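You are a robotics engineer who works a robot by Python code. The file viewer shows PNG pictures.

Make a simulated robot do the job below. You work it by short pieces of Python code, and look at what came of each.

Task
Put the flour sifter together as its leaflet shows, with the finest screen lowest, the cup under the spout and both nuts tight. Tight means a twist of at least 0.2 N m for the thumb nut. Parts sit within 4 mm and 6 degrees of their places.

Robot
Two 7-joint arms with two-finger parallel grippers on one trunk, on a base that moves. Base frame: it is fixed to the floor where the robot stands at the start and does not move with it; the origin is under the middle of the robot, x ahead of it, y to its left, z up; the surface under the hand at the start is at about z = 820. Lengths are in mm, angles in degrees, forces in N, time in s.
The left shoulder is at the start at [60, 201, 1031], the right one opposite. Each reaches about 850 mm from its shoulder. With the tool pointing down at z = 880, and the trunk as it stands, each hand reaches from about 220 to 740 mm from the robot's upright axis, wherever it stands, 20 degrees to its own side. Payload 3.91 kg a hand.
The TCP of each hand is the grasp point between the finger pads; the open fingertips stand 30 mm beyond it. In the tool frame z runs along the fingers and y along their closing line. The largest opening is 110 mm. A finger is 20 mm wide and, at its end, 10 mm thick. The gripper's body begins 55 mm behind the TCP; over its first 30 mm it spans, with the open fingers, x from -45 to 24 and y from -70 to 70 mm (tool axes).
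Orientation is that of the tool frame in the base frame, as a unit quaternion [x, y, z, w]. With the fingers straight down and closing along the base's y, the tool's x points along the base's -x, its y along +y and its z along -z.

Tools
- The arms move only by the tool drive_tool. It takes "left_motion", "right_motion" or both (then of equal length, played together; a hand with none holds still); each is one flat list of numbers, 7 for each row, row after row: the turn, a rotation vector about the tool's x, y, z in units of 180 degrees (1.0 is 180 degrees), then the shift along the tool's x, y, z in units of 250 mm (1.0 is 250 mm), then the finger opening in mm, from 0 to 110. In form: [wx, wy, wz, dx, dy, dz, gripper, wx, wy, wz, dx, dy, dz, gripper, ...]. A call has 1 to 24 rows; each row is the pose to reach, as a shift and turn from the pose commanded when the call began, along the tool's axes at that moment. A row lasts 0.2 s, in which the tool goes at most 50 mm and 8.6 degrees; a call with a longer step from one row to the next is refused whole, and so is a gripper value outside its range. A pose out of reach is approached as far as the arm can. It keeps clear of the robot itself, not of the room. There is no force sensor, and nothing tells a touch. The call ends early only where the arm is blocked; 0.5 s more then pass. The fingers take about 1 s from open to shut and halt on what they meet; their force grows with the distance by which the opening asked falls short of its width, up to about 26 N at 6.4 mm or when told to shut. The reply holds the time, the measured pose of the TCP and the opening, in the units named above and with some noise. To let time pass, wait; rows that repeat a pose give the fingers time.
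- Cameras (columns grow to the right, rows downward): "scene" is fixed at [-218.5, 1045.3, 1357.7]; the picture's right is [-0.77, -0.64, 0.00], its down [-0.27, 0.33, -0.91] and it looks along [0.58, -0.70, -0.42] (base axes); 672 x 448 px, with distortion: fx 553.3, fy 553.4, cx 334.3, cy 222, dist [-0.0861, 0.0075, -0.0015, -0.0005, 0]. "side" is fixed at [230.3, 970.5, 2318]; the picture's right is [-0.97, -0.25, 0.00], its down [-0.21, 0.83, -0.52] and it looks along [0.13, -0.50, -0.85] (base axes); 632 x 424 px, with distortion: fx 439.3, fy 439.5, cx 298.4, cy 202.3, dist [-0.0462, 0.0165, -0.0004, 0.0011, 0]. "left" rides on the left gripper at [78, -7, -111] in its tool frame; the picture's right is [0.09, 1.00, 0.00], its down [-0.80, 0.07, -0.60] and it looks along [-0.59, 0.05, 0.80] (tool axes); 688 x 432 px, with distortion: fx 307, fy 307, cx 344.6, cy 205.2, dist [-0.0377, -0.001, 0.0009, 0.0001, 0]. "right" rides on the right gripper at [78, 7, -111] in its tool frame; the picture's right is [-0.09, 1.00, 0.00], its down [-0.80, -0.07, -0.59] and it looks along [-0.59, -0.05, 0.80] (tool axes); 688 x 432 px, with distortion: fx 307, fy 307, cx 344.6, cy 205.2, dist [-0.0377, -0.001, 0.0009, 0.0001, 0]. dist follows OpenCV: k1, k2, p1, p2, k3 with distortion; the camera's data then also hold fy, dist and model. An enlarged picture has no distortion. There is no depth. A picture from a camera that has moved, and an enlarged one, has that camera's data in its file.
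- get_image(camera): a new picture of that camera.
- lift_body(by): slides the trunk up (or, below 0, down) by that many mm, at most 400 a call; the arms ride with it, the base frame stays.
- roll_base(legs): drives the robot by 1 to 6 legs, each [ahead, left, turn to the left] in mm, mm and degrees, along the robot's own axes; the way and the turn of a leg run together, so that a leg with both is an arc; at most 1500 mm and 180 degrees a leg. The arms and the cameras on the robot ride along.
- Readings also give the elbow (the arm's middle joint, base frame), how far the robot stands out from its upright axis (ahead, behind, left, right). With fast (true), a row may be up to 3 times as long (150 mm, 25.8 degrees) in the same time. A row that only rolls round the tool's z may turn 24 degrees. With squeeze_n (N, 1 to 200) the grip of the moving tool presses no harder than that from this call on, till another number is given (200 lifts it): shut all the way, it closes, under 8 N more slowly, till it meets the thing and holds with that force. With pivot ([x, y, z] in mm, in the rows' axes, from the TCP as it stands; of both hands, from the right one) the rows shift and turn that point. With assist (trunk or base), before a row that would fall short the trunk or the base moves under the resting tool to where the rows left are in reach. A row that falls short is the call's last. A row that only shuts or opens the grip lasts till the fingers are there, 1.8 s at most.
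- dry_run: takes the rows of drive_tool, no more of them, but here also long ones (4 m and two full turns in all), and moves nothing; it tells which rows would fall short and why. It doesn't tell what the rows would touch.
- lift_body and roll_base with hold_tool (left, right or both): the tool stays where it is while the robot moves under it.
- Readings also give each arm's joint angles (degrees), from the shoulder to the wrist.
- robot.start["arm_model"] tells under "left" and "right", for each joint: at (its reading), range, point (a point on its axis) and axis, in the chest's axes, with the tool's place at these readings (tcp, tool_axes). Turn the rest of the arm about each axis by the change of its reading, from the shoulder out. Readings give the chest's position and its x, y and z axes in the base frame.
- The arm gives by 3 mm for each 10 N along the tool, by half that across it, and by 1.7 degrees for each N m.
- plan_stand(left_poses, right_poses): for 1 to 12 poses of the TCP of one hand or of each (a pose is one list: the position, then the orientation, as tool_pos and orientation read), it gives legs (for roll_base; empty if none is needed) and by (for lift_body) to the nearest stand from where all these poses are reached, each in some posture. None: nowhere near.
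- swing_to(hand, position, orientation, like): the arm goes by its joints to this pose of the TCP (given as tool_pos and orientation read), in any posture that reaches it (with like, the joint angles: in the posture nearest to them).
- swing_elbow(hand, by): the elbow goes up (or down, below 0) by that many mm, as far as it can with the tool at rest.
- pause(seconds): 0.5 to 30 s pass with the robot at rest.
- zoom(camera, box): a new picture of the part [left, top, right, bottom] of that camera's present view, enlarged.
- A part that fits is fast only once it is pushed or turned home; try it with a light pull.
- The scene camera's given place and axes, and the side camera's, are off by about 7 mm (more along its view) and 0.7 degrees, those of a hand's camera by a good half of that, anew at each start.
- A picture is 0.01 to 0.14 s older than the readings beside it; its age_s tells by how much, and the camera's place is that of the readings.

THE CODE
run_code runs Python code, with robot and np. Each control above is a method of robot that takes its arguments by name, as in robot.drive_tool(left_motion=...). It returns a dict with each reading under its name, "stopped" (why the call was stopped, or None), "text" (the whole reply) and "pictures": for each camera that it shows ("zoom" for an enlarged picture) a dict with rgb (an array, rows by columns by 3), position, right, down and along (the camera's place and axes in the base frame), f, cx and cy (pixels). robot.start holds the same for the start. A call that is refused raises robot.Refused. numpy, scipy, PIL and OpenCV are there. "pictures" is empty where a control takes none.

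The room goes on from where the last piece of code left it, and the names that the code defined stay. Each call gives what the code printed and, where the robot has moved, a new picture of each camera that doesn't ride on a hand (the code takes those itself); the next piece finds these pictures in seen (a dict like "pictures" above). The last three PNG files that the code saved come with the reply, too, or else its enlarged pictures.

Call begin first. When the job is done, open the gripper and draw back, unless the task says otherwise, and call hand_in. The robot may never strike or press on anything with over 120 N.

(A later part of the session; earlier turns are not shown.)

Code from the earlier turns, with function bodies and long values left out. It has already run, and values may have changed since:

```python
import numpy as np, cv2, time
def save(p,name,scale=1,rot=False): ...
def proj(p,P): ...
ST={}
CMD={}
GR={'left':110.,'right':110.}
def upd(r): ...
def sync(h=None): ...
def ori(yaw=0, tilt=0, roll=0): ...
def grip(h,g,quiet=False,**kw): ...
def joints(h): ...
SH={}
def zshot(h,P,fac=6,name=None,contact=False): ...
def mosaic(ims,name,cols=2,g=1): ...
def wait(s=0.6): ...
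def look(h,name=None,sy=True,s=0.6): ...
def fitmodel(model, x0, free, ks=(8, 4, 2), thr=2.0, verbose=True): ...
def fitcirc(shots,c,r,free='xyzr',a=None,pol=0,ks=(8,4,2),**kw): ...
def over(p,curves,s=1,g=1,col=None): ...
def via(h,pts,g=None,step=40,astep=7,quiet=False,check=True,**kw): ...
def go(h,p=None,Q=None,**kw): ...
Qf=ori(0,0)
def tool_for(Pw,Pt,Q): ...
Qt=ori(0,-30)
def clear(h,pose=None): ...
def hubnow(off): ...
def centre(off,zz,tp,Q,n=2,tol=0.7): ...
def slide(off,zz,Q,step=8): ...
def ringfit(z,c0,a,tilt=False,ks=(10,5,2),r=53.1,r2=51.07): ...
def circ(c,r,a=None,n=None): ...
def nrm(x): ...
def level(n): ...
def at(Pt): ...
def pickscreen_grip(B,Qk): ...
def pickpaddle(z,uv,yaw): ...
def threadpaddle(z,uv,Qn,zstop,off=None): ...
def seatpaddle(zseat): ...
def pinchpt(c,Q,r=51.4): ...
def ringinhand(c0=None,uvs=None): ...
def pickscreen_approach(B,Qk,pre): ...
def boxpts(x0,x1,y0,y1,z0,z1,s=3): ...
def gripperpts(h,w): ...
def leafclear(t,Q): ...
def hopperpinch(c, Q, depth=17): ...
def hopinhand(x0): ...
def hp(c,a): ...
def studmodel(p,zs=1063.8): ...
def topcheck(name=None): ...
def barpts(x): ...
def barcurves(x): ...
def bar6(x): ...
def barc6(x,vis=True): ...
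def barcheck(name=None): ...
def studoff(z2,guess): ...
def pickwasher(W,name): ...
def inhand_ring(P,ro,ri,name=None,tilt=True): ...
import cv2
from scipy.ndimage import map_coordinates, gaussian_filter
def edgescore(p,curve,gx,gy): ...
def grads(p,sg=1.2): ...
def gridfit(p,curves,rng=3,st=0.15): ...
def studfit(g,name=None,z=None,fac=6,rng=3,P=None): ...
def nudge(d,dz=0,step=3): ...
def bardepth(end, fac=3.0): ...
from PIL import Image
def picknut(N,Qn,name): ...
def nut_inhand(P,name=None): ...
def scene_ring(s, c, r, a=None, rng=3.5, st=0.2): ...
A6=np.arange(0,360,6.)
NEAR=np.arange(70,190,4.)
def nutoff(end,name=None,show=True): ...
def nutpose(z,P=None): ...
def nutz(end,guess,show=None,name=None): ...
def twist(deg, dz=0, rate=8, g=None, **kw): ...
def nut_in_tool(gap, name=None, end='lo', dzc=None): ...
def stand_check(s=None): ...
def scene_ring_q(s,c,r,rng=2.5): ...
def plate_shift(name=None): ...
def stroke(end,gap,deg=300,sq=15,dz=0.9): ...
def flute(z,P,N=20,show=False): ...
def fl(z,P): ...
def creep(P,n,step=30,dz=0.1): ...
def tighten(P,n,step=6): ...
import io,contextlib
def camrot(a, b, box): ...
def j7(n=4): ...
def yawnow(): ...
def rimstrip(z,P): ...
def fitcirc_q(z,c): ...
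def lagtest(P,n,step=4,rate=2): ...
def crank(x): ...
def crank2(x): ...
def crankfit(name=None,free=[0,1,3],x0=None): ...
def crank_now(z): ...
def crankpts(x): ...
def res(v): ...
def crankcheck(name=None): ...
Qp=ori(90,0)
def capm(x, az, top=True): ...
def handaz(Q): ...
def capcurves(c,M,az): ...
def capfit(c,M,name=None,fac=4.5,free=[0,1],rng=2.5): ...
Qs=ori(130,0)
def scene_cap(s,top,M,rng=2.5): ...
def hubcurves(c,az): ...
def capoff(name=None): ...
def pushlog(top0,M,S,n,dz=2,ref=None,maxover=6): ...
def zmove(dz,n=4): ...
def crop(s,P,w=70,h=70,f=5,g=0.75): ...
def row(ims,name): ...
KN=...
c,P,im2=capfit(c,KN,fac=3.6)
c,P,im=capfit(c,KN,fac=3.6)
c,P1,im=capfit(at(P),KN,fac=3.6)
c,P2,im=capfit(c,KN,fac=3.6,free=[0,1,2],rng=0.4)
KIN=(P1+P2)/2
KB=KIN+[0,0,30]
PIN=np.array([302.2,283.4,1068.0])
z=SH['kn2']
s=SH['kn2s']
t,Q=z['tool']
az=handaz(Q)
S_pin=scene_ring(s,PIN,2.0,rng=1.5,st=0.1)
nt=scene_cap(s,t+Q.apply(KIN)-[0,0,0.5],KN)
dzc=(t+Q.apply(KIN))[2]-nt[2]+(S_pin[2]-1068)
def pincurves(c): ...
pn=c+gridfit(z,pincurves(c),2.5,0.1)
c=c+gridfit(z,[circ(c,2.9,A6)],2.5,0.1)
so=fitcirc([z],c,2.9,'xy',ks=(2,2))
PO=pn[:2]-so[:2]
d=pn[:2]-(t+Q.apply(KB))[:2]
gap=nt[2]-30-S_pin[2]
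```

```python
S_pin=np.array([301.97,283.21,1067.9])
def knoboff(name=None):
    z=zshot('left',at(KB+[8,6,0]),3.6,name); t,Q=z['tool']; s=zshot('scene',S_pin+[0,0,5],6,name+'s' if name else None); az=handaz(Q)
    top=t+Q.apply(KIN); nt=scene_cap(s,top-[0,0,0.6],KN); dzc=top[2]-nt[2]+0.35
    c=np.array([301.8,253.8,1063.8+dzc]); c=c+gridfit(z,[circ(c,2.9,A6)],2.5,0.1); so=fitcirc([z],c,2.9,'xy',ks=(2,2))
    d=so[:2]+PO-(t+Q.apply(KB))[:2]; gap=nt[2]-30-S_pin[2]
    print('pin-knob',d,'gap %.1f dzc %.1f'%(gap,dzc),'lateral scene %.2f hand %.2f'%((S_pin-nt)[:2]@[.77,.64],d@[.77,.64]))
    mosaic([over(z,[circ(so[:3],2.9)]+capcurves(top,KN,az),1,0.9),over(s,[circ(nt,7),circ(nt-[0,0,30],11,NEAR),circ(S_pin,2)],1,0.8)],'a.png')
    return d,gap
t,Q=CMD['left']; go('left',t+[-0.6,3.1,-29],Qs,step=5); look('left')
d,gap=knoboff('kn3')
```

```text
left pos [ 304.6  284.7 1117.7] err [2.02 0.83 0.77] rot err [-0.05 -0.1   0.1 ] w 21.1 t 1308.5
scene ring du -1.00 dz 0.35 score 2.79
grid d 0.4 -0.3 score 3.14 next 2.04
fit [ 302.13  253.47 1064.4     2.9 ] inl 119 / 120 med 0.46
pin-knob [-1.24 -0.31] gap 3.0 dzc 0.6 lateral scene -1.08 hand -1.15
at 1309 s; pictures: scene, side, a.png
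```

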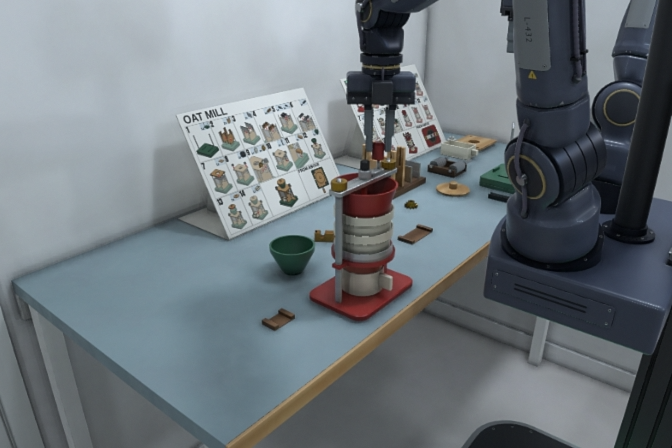

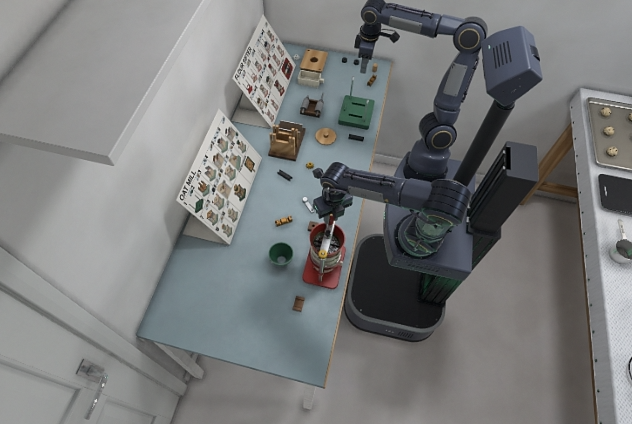

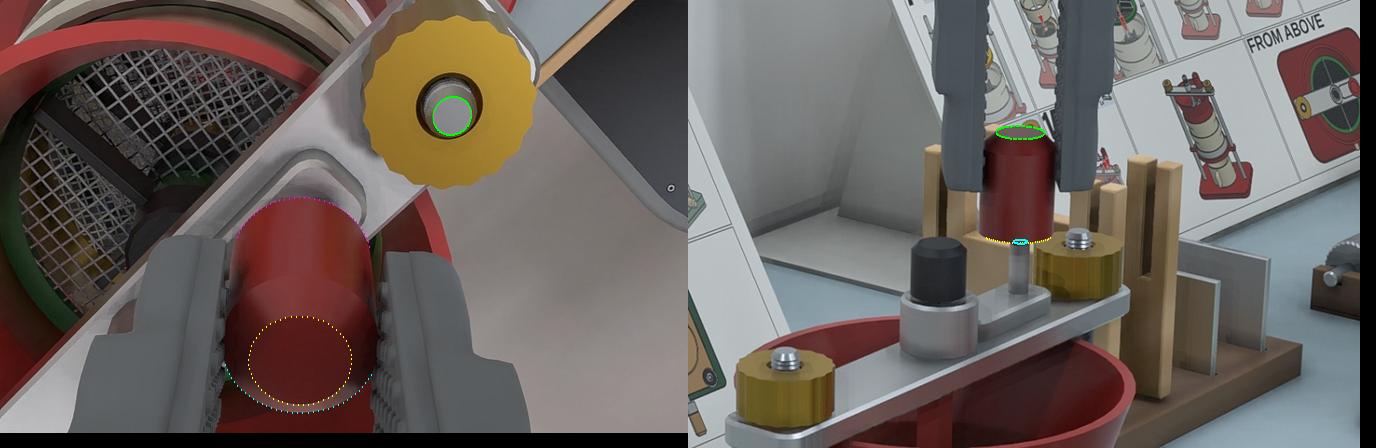

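```python
t,Q=CMD['left']
via('left',[(t+[-1.1,-0.3,-1],Qs),(t+[-1.1,-0.3,-6],Qs)],step=1.2,check=False); look('left')
d,gap=knoboff('kn4')
```

```text
left pos [ 301.8  284.5 1110.2] err [-0.76  0.6   0.33] rot err [-0.05 -0.1   0.1 ] w 21.1 t 1310.7
scene ring du 0.05 dz 0.20 score 2.48
grid d -0.8 -0.5 score 3.01 next 1.88
fit [ 300.93  253.31 1064.55    2.9 ] inl 120 / 120 med 0.51
pin-knob [ 0.21 -0.4 ] gap -3.2 dzc 0.7 lateral scene -0.09 hand -0.10
at 1311 s; pictures: scene, side, a.png
```

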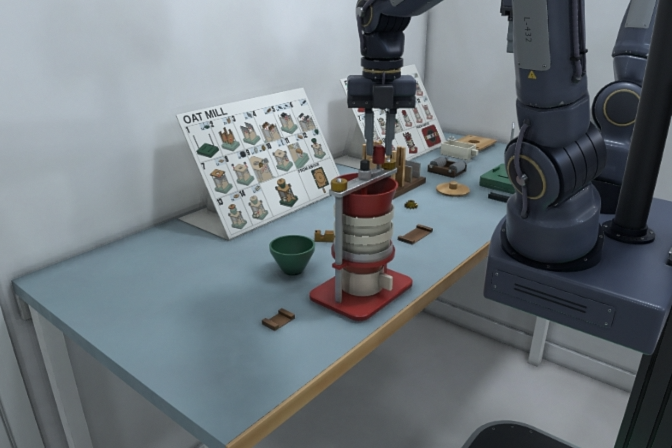

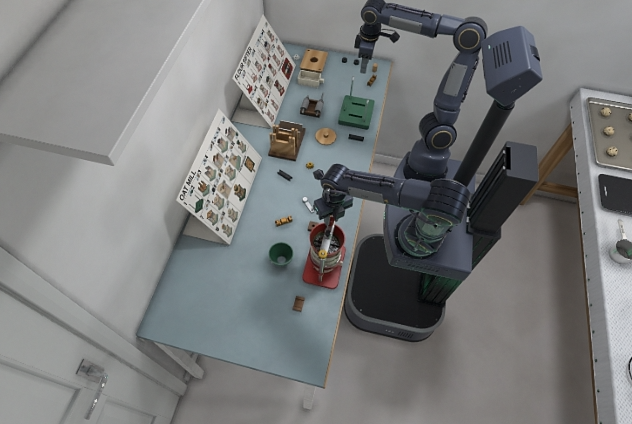

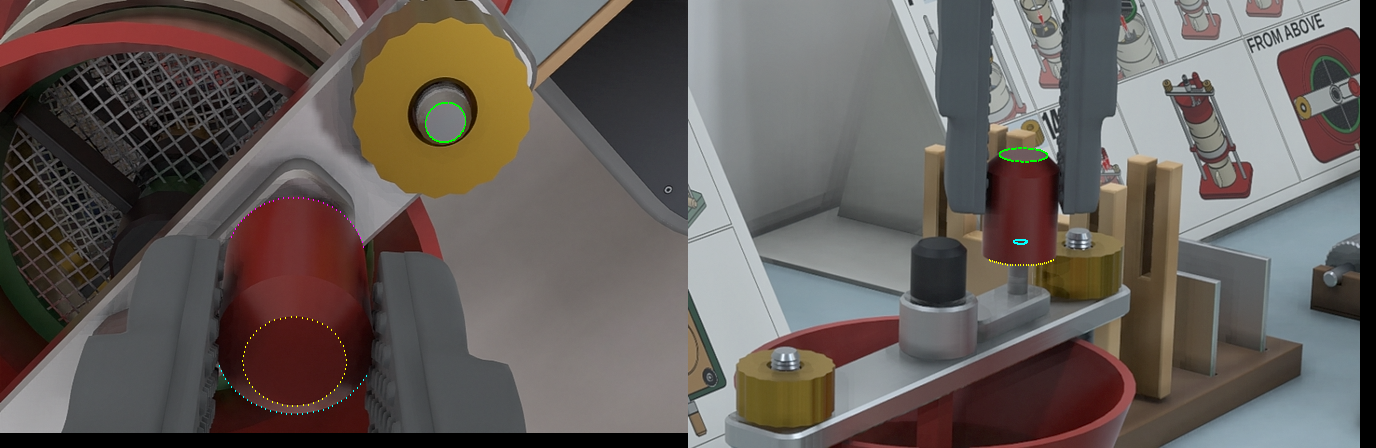

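```python
def pushlog(top0,M,S,n,dz=2,maxover=6):
    tot=0; top=np.array(top0,float); z0=top[2]
    for i in range(n):
        r=upd(robot.drive_tool(left_motion=[0,0,0,0,0,dz/2/250,GR['left'],0,0,0,0,0,dz/250,GR['left']])); sync('left'); look('left'); tot+=dz
        s=zshot('scene',S+[0,0,5],6)
        with contextlib.redirect_stdout(io.StringIO()):
            top=scene_ring(s,[S[0],S[1],top[2]-dz*0.6],[(M[3],0,A6),(M[4],-M[5],NEAR),(M[4],-M[6],NEAR)],rng=2.4,st=0.12)
        ov=tot-(z0-top[2]); print('commanded %.1f moved %.1f over %.1f gap %.1f tool z %.1f lateral %.1f'%(tot,z0-top[2],ov,top[2]-M[6]-S[2],CMD['left'][0][2],(top-S)@[.77,.64,0]),r['stopped'] or '')
        if ov>maxover: break
    return top,ov,over(s,[circ(top,M[3]),circ(top-[0,0,M[6]],M[4],NEAR)],1,0.8)
top,ov,im=pushlog([S_pin[0],S_pin[1],S_pin[2]+gap+30],KN,S_pin,10,maxover=3.8)
c,P,im2=capfit(at(KIN),KN,fac=3.6)
mosaic([im,im2],'a.png')
```

```text
commanded 2.0 moved 2.8 over -0.8 gap -6.0 tool z 1108.3 lateral 0.4 
commanded 4.0 moved 4.6 over -0.6 gap -7.8 tool z 1105.2 lateral 0.0 
commanded 6.0 moved 5.9 over 0.1 gap -9.1 tool z 1103.6 lateral 0.2 
commanded 8.0 moved 8.5 over -0.5 gap -11.7 tool z 1102.3 lateral 0.6 
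commanded 10.0 moved 10.3 over -0.3 gap -13.5 tool z 1099.9 lateral 0.2 
commanded 12.0 moved 12.1 over -0.1 gap -15.3 tool z 1097.7 lateral 0.7 
commanded 14.0 moved 12.1 over 1.9 gap -15.3 tool z 1097.8 lateral 0.5 
commanded 16.0 moved 12.1 over 3.9 gap -15.3 tool z 1097.5 lateral 0.7 
grid d -0.1 -0.1 score 2.08 next 1.20
fit [ 302.87  284.25 1082.76] inl 129 / 132 med 0.16
in tool [-0.44 -0.04 14.74]
at 1322 s; pictures: scene, side, a.png
```

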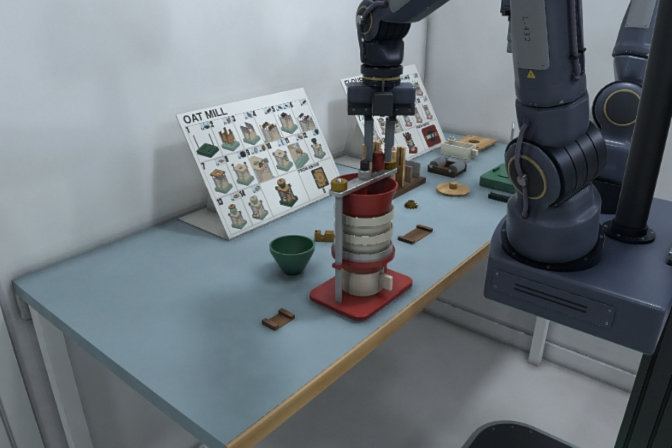

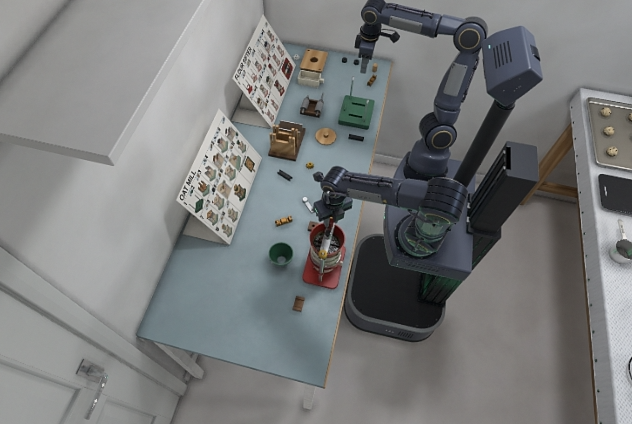

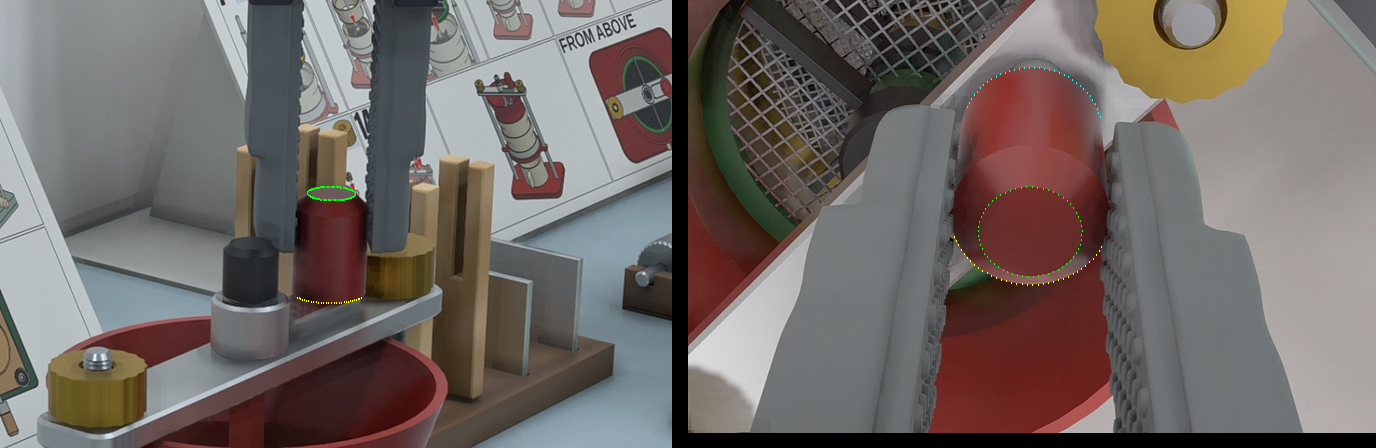

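```python
ims=[]
zmove(-2); s=zshot('scene',S_pin,6); ims.append(crop(s,[302,300,1062],85,85,4))
zmove(6); zmove(2.8); s=zshot('scene',S_pin,6); ims.append(crop(s,[302,300,1062],85,85,4))
row(ims,'a.png')
```

```text
tool z 1097.3 
tool z 1098.0 
tool z 1099.9
at 1326 s; pictures: scene, side, a.png
```

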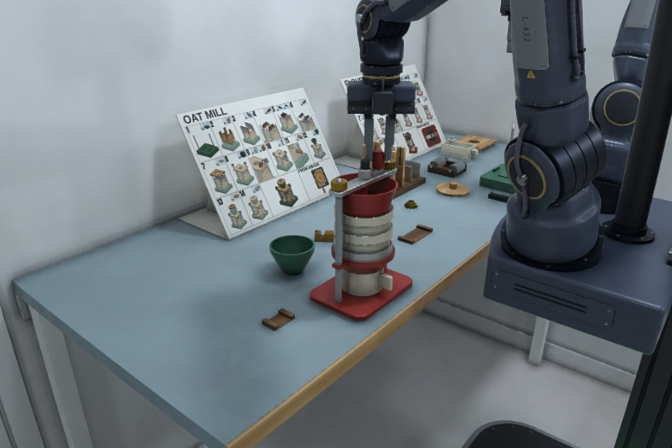

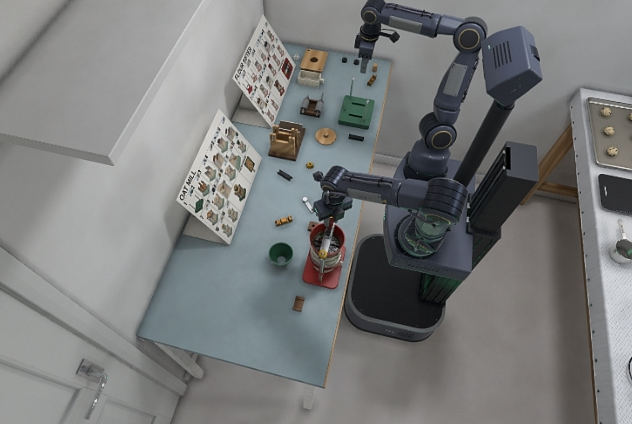

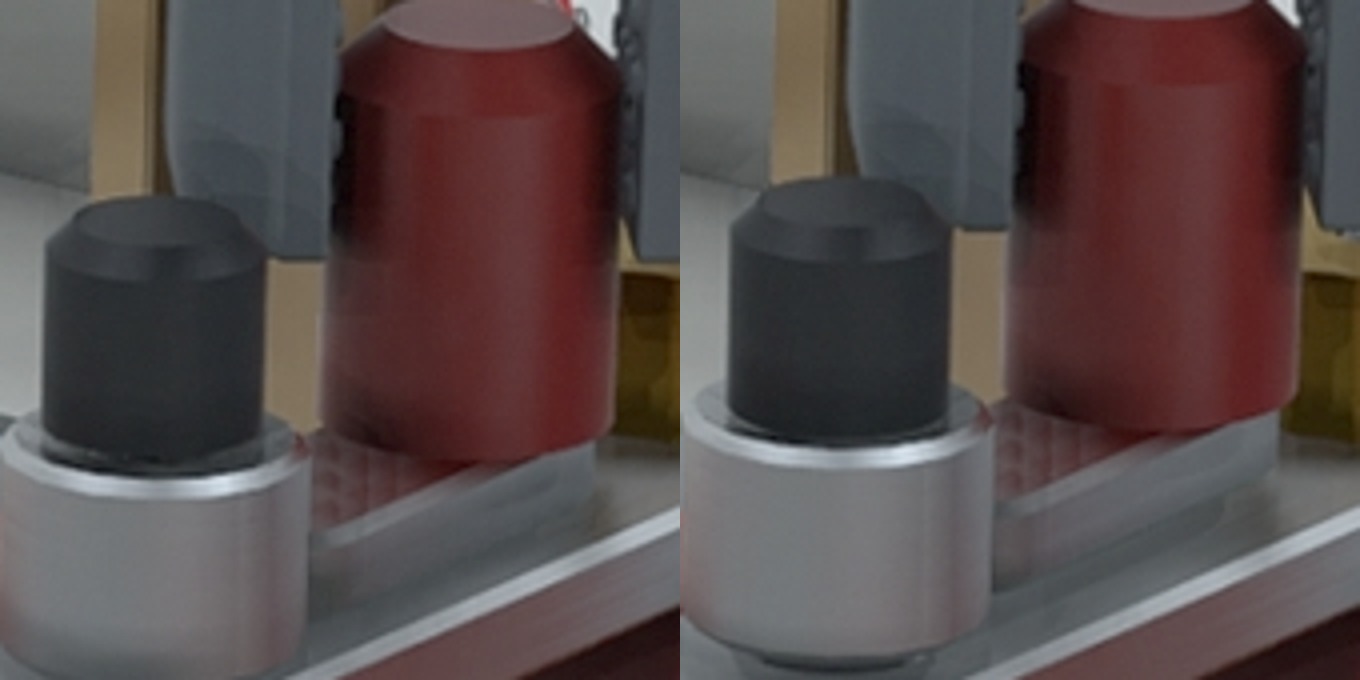

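```python
zmove(-5,8); zmove(2); grip('left',34); look('left'); t,Q=CMD['left']; go('left',t+[0,0,55],Q,step=12); look('left')
s=zshot('scene',S_pin,6,'fin1'); ims=[ims[0],crop(s,[302,300,1062],85,85,4)]; row(ims,'a.png')
via('left',[([310,310,1165],ori(60,0)),([330,323.5,1160],Qt)],g=70,step=25); look('left')
z=zshot('left',[302,323.5,1045],2.3,'fin2'); save(z,'b.png',2)
s=zshot('scene',[302,323,955],2.2,'fin3'); save(s,'c.png',2)
```

```text
tool z 1097.8 
tool z 1097.8 
left pos [ 302.3  284.5 1098.1] err [ 0.22 -0.64  0.27] rot err [ 0.2   0.15 -0.14] w 33.9 t 1331.2
left pos [ 302.2  285.3 1153.5] err [0.11 0.74 1.39] rot err [ 0.04 -0.02 -0.1 ] w 33.9 t 1333.2
left pos [ 330.6  322.6 1158.8] err [ 0.6 -0.9 -1.2] rot err [-0.17  0.38 -0.19] w 69.9 t 1338.4
at 1339 s; pictures: scene, side, a.png, b.png, c.png
```

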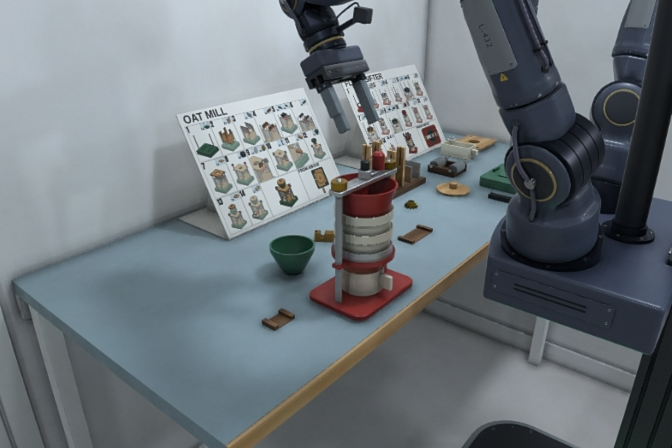

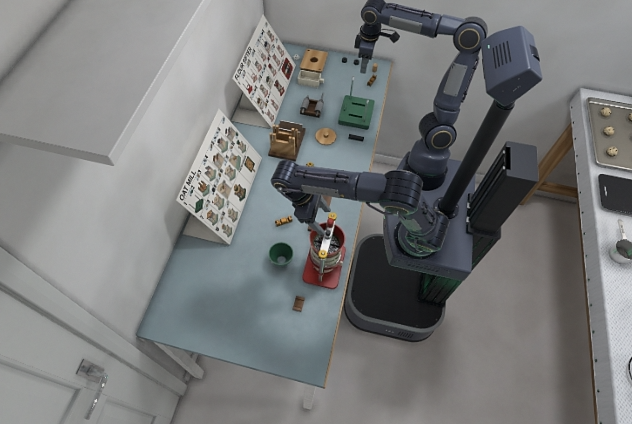

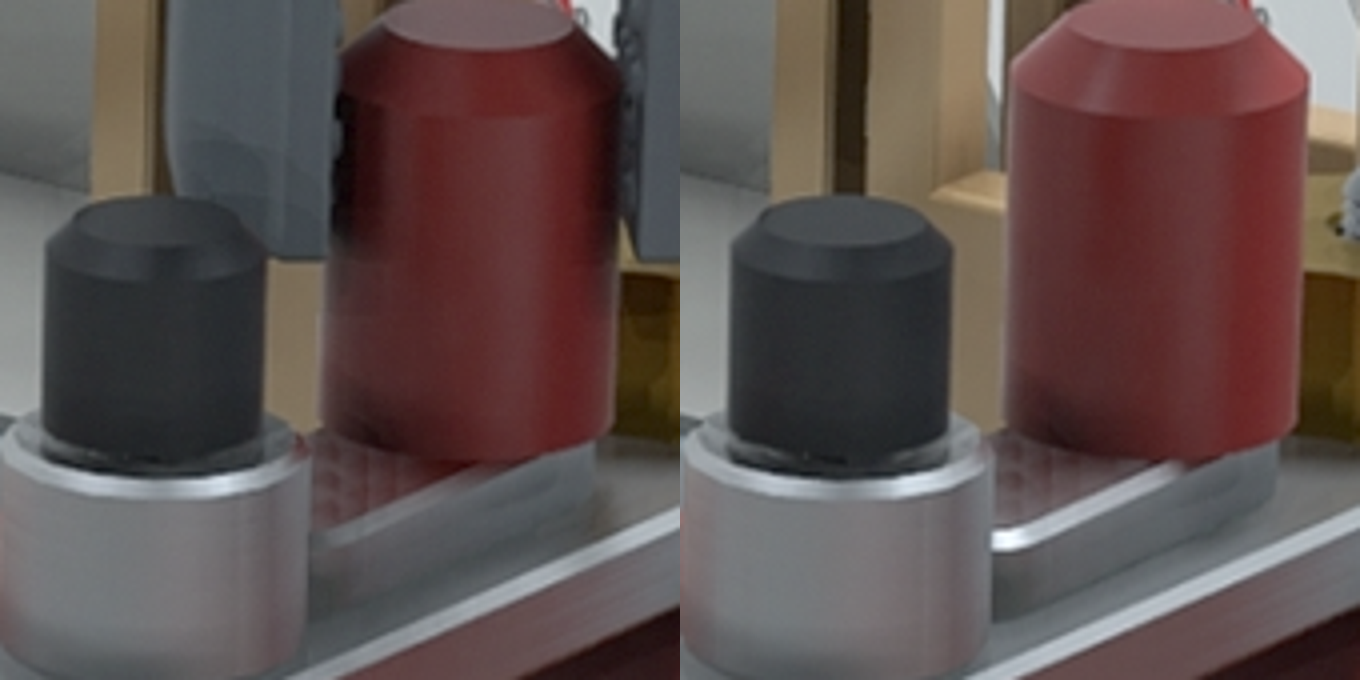

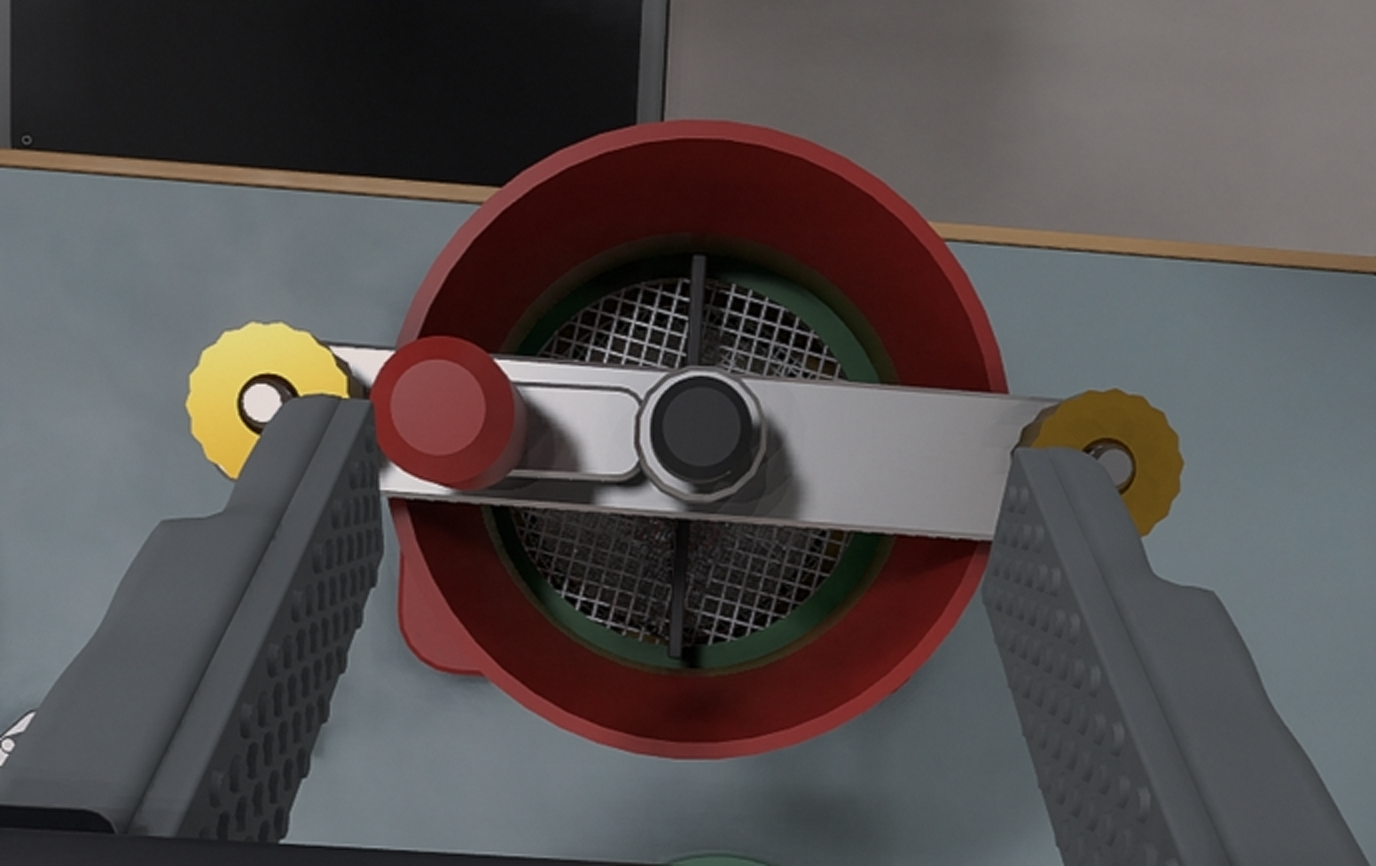

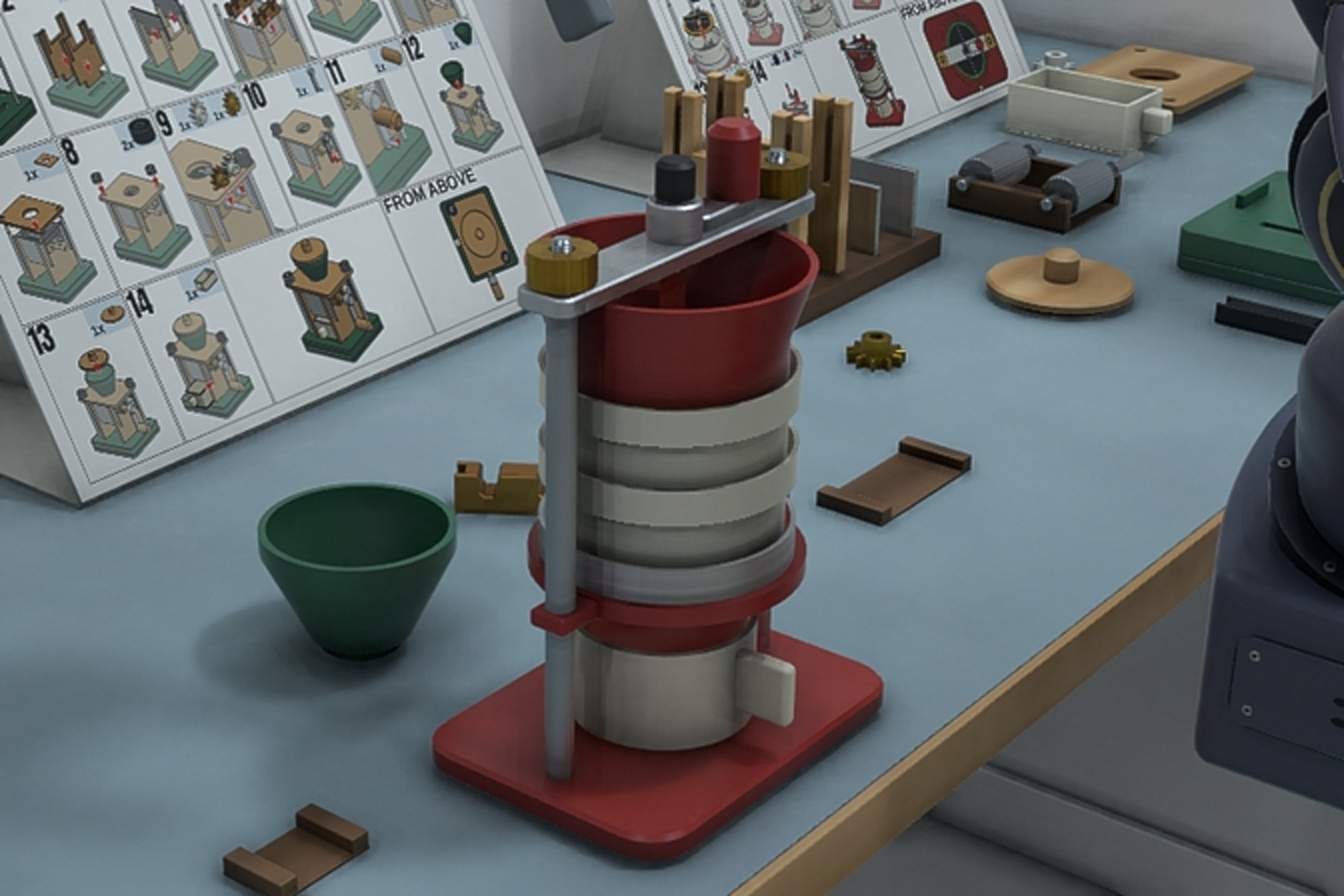

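```python
via('left',[([332,323.5,1160],Qt)],g=110,step=25); wait(0.8); look('left')
z=zshot('left',[302,323.5,1045],2.3,'fin4')
st_=[]
for y in (253.7,393.7):
    c=np.array([301.8,y,1064.6]); c=c+gridfit(z,[circ(c,2.9,A6)],3,0.15); st_.append(fitcirc([z],c,2.9,'xy',ks=(2,2))[:2])
ax=(st_[0]+st_[1])/2; dd=st_[1]-st_[0]; yaw=np.degrees(np.arctan2(-dd[0],dd[1])); print('axis',ax,'yaw',yaw,'spacing',np.linalg.norm(dd))
r1=fitcirc([z],[ax[0],ax[1]+1.5,1037.6],58,'xy',a=np.r_[-60:60:2.,120:240:2.],ks=(8,4,2))
g=fitcirc([z],[ax[0],ax[1]+1,987.6],39.9,'xy',a=np.r_[-55:55:2.,125:235:2.],ks=(6,3,2),pol=(-.5,1,-.5))
c=np.array([ax[0],ax[1],1077.6]); cp=c+gridfit(z,[circ(c,6,A6),circ(c-[0,0,2],8,A6)],2.5,0.1)
c=np.array([ax[0],ax[1]-40,1083.3]); kn=c+gridfit(z,[circ(c,7,A6),circ(c-[0,0,4],11,A6)],2.5,0.1)
print('hopper',r1[:2]-ax,'green',g[:2]-ax,'cap',cp[:2]-ax,'knob',kn[:2]-ax-[0,-40])
s=zshot('scene',[302,323,900],3.2,'fin5')
for k in ('c7','c7z','c6s'): print(k,SH[k].get('cam'))
mosaic([over(z,[circ(r1[:3],58),circ(g[:3],39.9),circ(cp,6),circ(kn,7)]+[circ([*p,1064.6],2.9) for p in st_],2,0.8),over(s,[],2,0.8)],'a.png',cols=1)
```

```text
left pos [ 333.6  324.2 1160. ] err [1.6 0.7 0. ] rot err [-0.06 -0.34 -0.22] w 110.1 t 1339.8
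grid d -1.35 0.3 score 3.46 next 3.46
fit [ 300.97  254.08 1064.6     2.9 ] inl 120 / 120 med 0.39
grid d -0.3 0.45 score 3.13 next 2.36
fit [ 301.53  394.15 1064.6     2.9 ] inl 120 / 120 med 0.36
axis [301.25 324.11] yaw -0.22973620398667213 spacing 140.07029994915703
fit [ 301.43  325.84 1037.6    58.  ] inl 84 / 120 med 0.45
fit [301.45 324.85 987.6   39.9 ] inl 82 / 110 med 0.15
grid d -0.4 0.5 score 2.67 next 2.38
grid d 0.1 0.9 score 2.79 next 2.22
hopper [0.18 1.72] green [0.2  0.74] cap [-0.4  0.5] knob [0.1 0.9]
c7 left
c7z left
c6s scene
at 1341 s; pictures: scene, side, a.png
```

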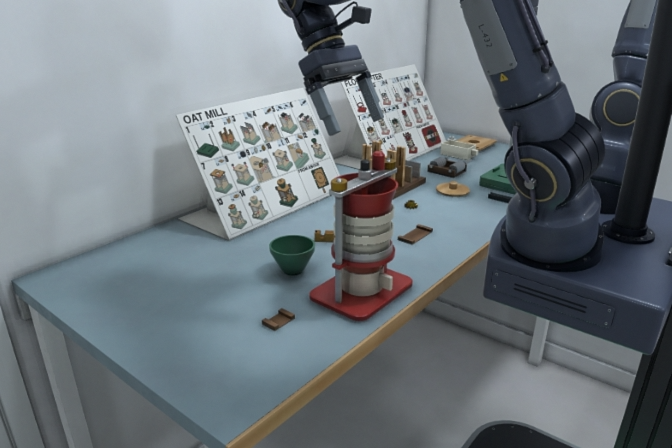

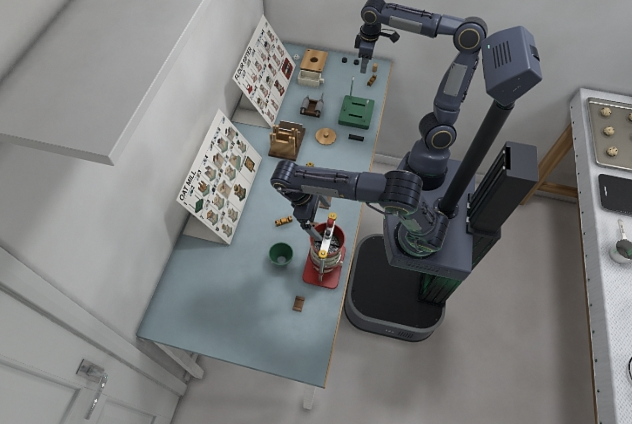

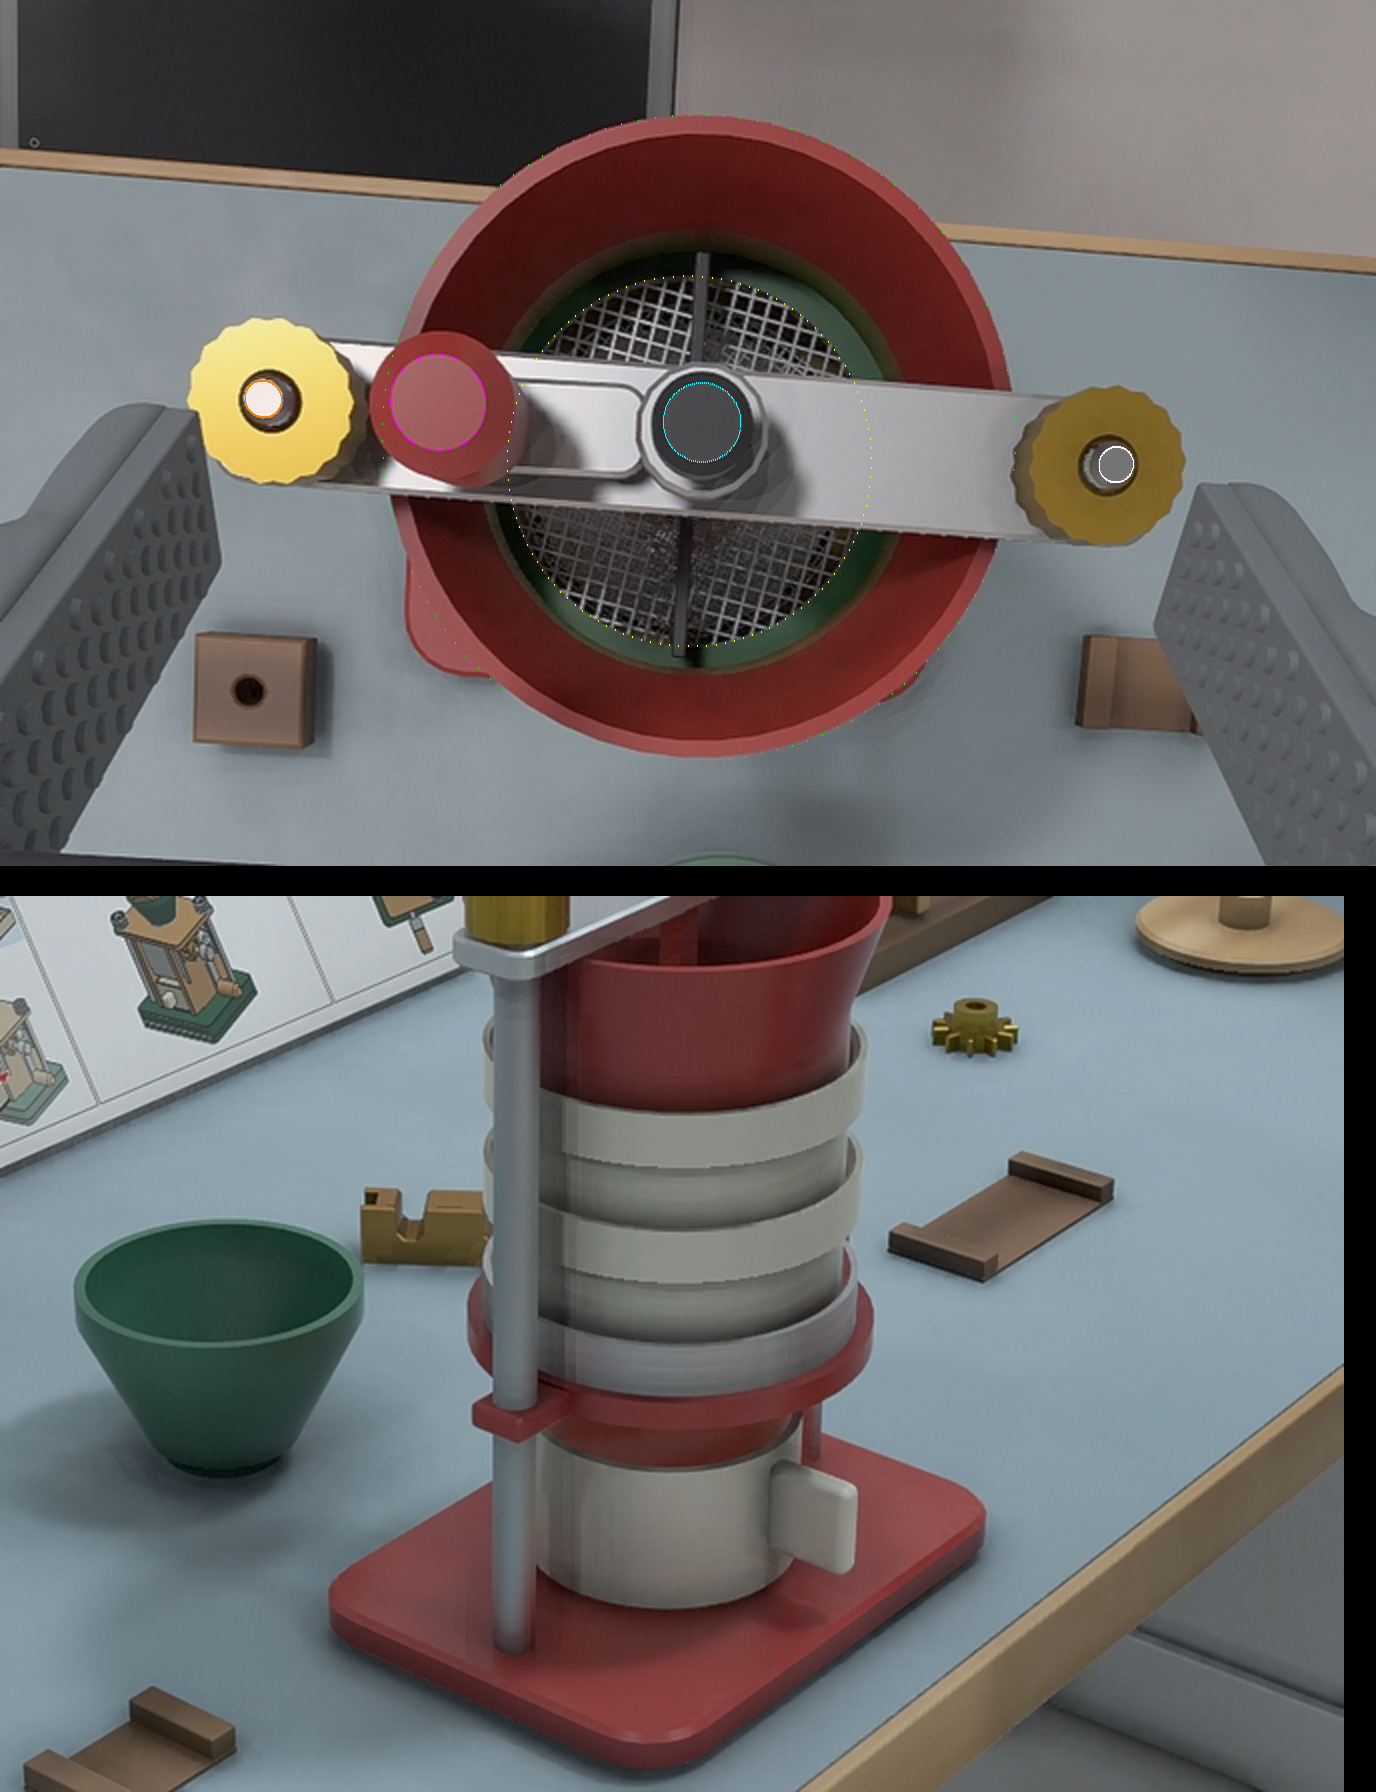

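```python
def rimstrip(z,P):
    t,Q=z['tool']
    with contextlib.redirect_stdout(io.StringIO()):
        c=t+Q.apply(P); n=c+gridfit(z,[circ(c,5.17,A6),circ(c,13.0,A6)],1.35,0.15)
    Pc=Q.inv().apply(n-t)
    a=np.arange(110,250,0.25); rs=np.arange(11.6,14.6,0.1); A,R=np.meshgrid(a,rs)
    Pt=np.c_[Pc[0]+R.ravel()*np.cos(np.radians(A.ravel())),Pc[1]+R.ravel()*np.sin(np.radians(A.ravel())),np.full(A.size,Pc[2])]
    uv=np.array(proj(z,t+Q.apply(Pt)))[:,:2]
    im=np.stack([map_coordinates(z['rgb'][...,k].astype(float),[uv[:,1],uv[:,0]],order=1).reshape(A.shape) for k in range(3)],-1)
    G=np.linalg.norm(np.gradient(gaussian_filter(im,(1.2,2,0)),axis=0),axis=2); G=G**2; G[:5]=0; G[-7:]=0
    re_=(G*rs[:,None]).sum(0)/(G.sum(0)+1e-9); m=(a>125)&(a<235); v=re_[m]-np.polyval(np.polyfit(a[m]-180,re_[m],2),a[m]-180)
    c=(v*np.hanning(m.sum())*np.exp(1j*np.radians(a[m])*18)).sum()/np.hanning(m.sum()).sum()*2
    return im.clip(0,255).astype(np.uint8),np.degrees(np.angle(c))/18,abs(c),Pc
YAW0=35; Qs=ori(YAW0,0); DZC=1.2
via('left',[([310,390,1160],Qs),([301.8,394,1102],Qs)],g=40,step=25); look('left')
P,n,z=nut_in_tool(-16.1,end='hi')
go('left',[n[0],n[1],1081.3],Qs,step=5); look('left')
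P,n,z=nut_in_tool(-16.1,end='hi')
t,Q=CMD['left']; d=Q.apply([P[0],P[1],0])[:2]
if np.linalg.norm(d)>0.6 or abs(P[2]-19.7)>1: go('left',t+[0.8*d[0],0.8*d[1],np.clip(19.7-P[2],-1.5,1.5)],Qs,step=2,quiet=True); look('left'); P,n,z=nut_in_tool(-16.1,end='hi')
s=zshot('scene',[302,380,1060],5)
mosaic([over(z,[circ(n[:3],5.17),circ(n[:3],13.1)],1,0.7),over(s,[],1)],'a.png')
```

```text
left pos [ 302.2  393.4 1100.5] err [ 0.4 -0.6 -1.5] rot err [-0.21  0.29 -0.45] w 40.4 t 1343.6
grid d 0.2 0.6 score 2.30 next 1.49
fit [ 302.45  393.51 1060.7     5.17] inl 111 / 120 med 0.09
nut in tool [-0.59  0.55 41.3 ]
left pos [ 302.7  395.4 1081.5] err [0.25 1.89 0.2 ] rot err [ 0.07 -0.22  0.17] w 40.4 t 1345.5
grid d 0.0 -0.8 score 2.02 next 1.19
fit [ 301.02  394.33 1060.7     5.17] inl 103 / 120 med 0.11
nut in tool [ 0.55 -0.66 20.84]
grid d -0.4 0.2 score 1.97 next 1.17
fit [ 302.78  393.8  1060.7     5.17] inl 99 / 120 med 0.10
nut in tool [ 0.25  0.26 19.71]
at 1347 s; pictures: scene, side, a.png
```

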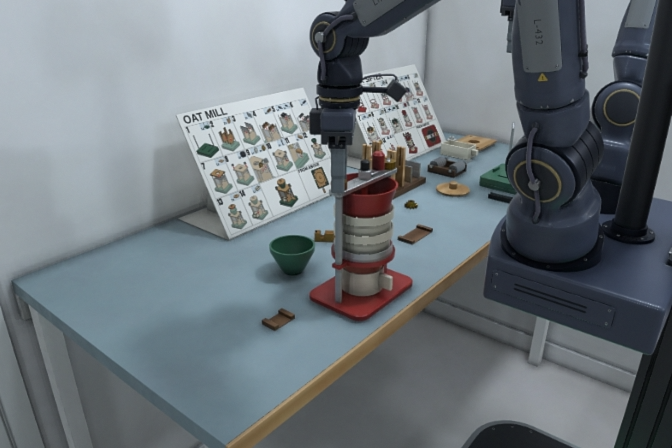

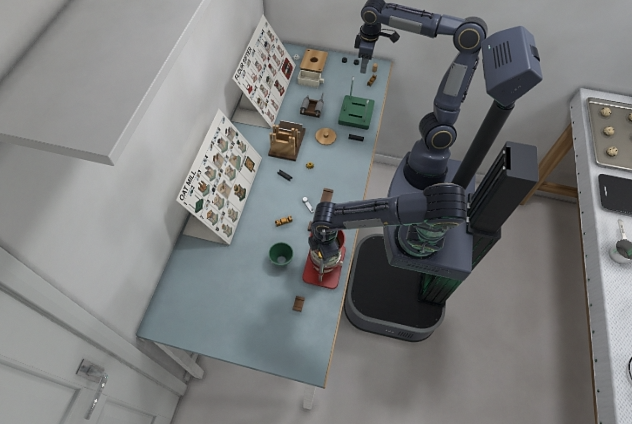

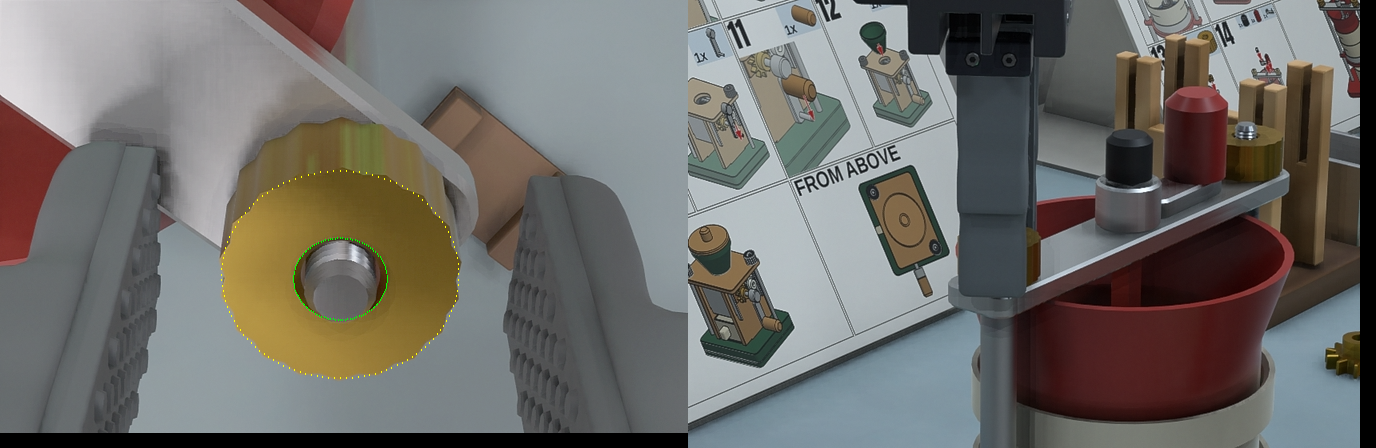

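```python
L2=lagtest(np.array([P[0],0,P[2]]),18)
```

```text
free [ 0.    0.04 -0.02  0.25  0.41  0.21]
lag  [0.24 0.5  0.24 0.12 0.33 0.68 0.68 0.46 0.19 0.22 0.2  0.19 0.38 0.48 0.51 0.25 0.29 0.18]
nut  [0.4 0.4 0.6 0.3 0.5 0.9 0.6 0.  0.2 0.9 0.1 0.7 0.9 0.8 0.7 0.7 0.5 0.1]
w [26.  26.  25.8 25.4 25.8 25.4 25.8 25.9 26.1 26.1 26.  25.6 25.4 25.8 26.  25.9 26.  25.7]
amp [0.26 0.26 0.26 0.26 0.27 0.27 0.27 0.27 0.27 0.27 0.27 0.27 0.26 0.27 0.26 0.27 0.27 0.28]
[(-0.3, -0.1, 1.0), (-0.5, -0.0, 1.0), (-0.1, 0.2, 1.0)]
at 1381 s; pictures: scene, side, a.png
```

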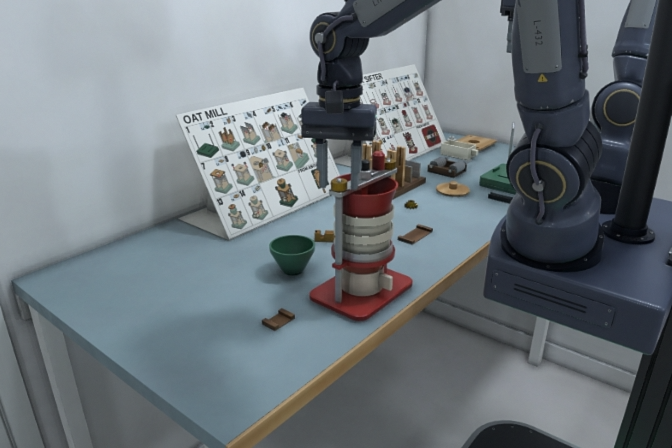

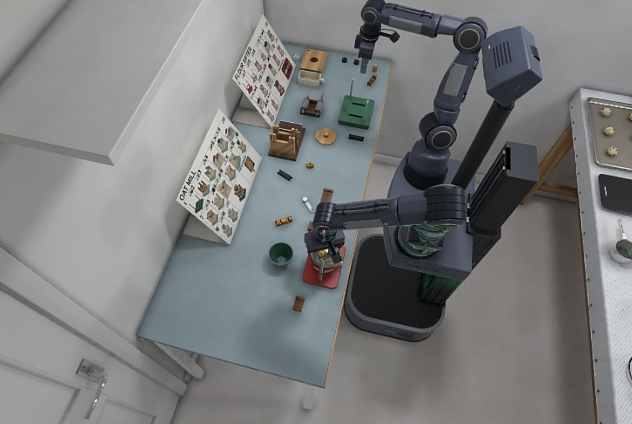

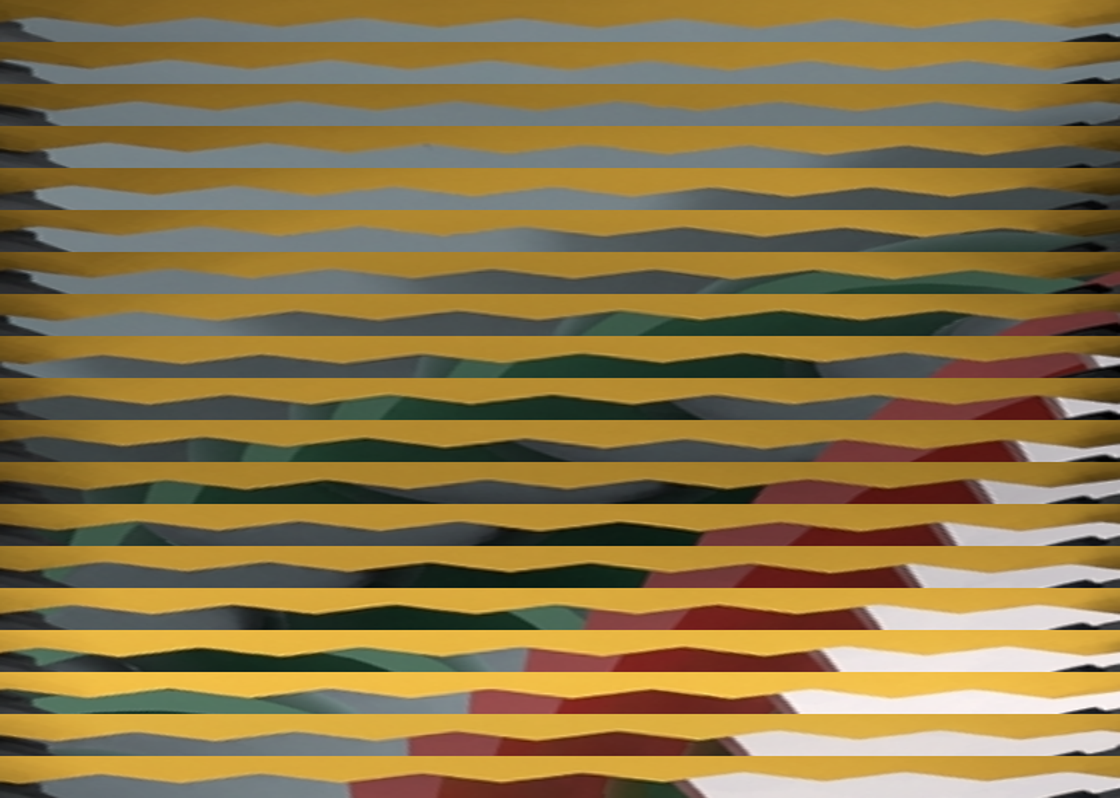

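```python
look('left'); t,Q=CMD['left']; go('left',t+[0,0,70],Q,step=15); look('left')
via('left',[([320,470,1210],Qf),([330,560,1240],Qf)],g=80,step=35); look('left')
wait(3)
s=zshot('scene',[302,323,900],3,'end0'); a=SH['stand0']['rgb'].astype(np.float32); b=s['rgb'].astype(np.float32)
for nm,(u,v) in dict(cup_handle=(408,305),cup_foot=(330,340),ring=(400,180)).items():
    k=18; R=cv2.matchTemplate(b[v-k-6:v+k+6,u-k-6:u+k+6],a[v-k:v+k,u-k:u+k],cv2.TM_CCOEFF_NORMED); j,i=np.unravel_index(R.argmax(),R.shape); print(nm,'shift px',i-6,j-6,round(float(R.max()),2))
cupf=fitmodel(lambda v:[(s,circ([v[0],v[1],v[2]],v[3],np.arange(70,195,3.)),0)],[301.8,323.4,834,38],[0,1,3],ks=(8,4,2))
s2=zshot('scene',[302,323,965],2.0,'end1')
p0=robot.start['pictures']; p1={c:robot.get_image(camera=c)['pictures'][c] for c in ('scene','side')}
row([Image.fromarray(p0['side']['rgb']),Image.fromarray(p1['side']['rgb'])],'a.png')
row([Image.fromarray(p0['scene']['rgb']),Image.fromarray(p1['scene']['rgb'])],'b.png')
save(s2,'c.png',2); print(ST['left_width'],ST['right_width'],ST['left_tool_pos'],ST['right_tool_pos'])
```

```text
left pos [ 303.2  393.4 1150.9] err [-0.07 -0.47  0.74] rot err [-0.06 -0.05 -0.07] w 39.9 t 1383.1
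left pos [ 332.6  558.3 1239.2] err [ 2.6 -1.7 -0.8] rot err [ 0.11  0.23 -0.34] w 79.7 t 1387.2
cup_handle shift px 0 0 0.98
cup_foot shift px 0 0 1.0
ring shift px 0 0 0.99
fit [304.86 321.72 834.    39.87] inl 42 / 42 med 0.06
79.7 44.1 [332.6, 558.3, 1239.2] [311.4, -303.9, 1230.2]
at 1391 s; pictures: scene, side, a.png, b.png, c.png
```

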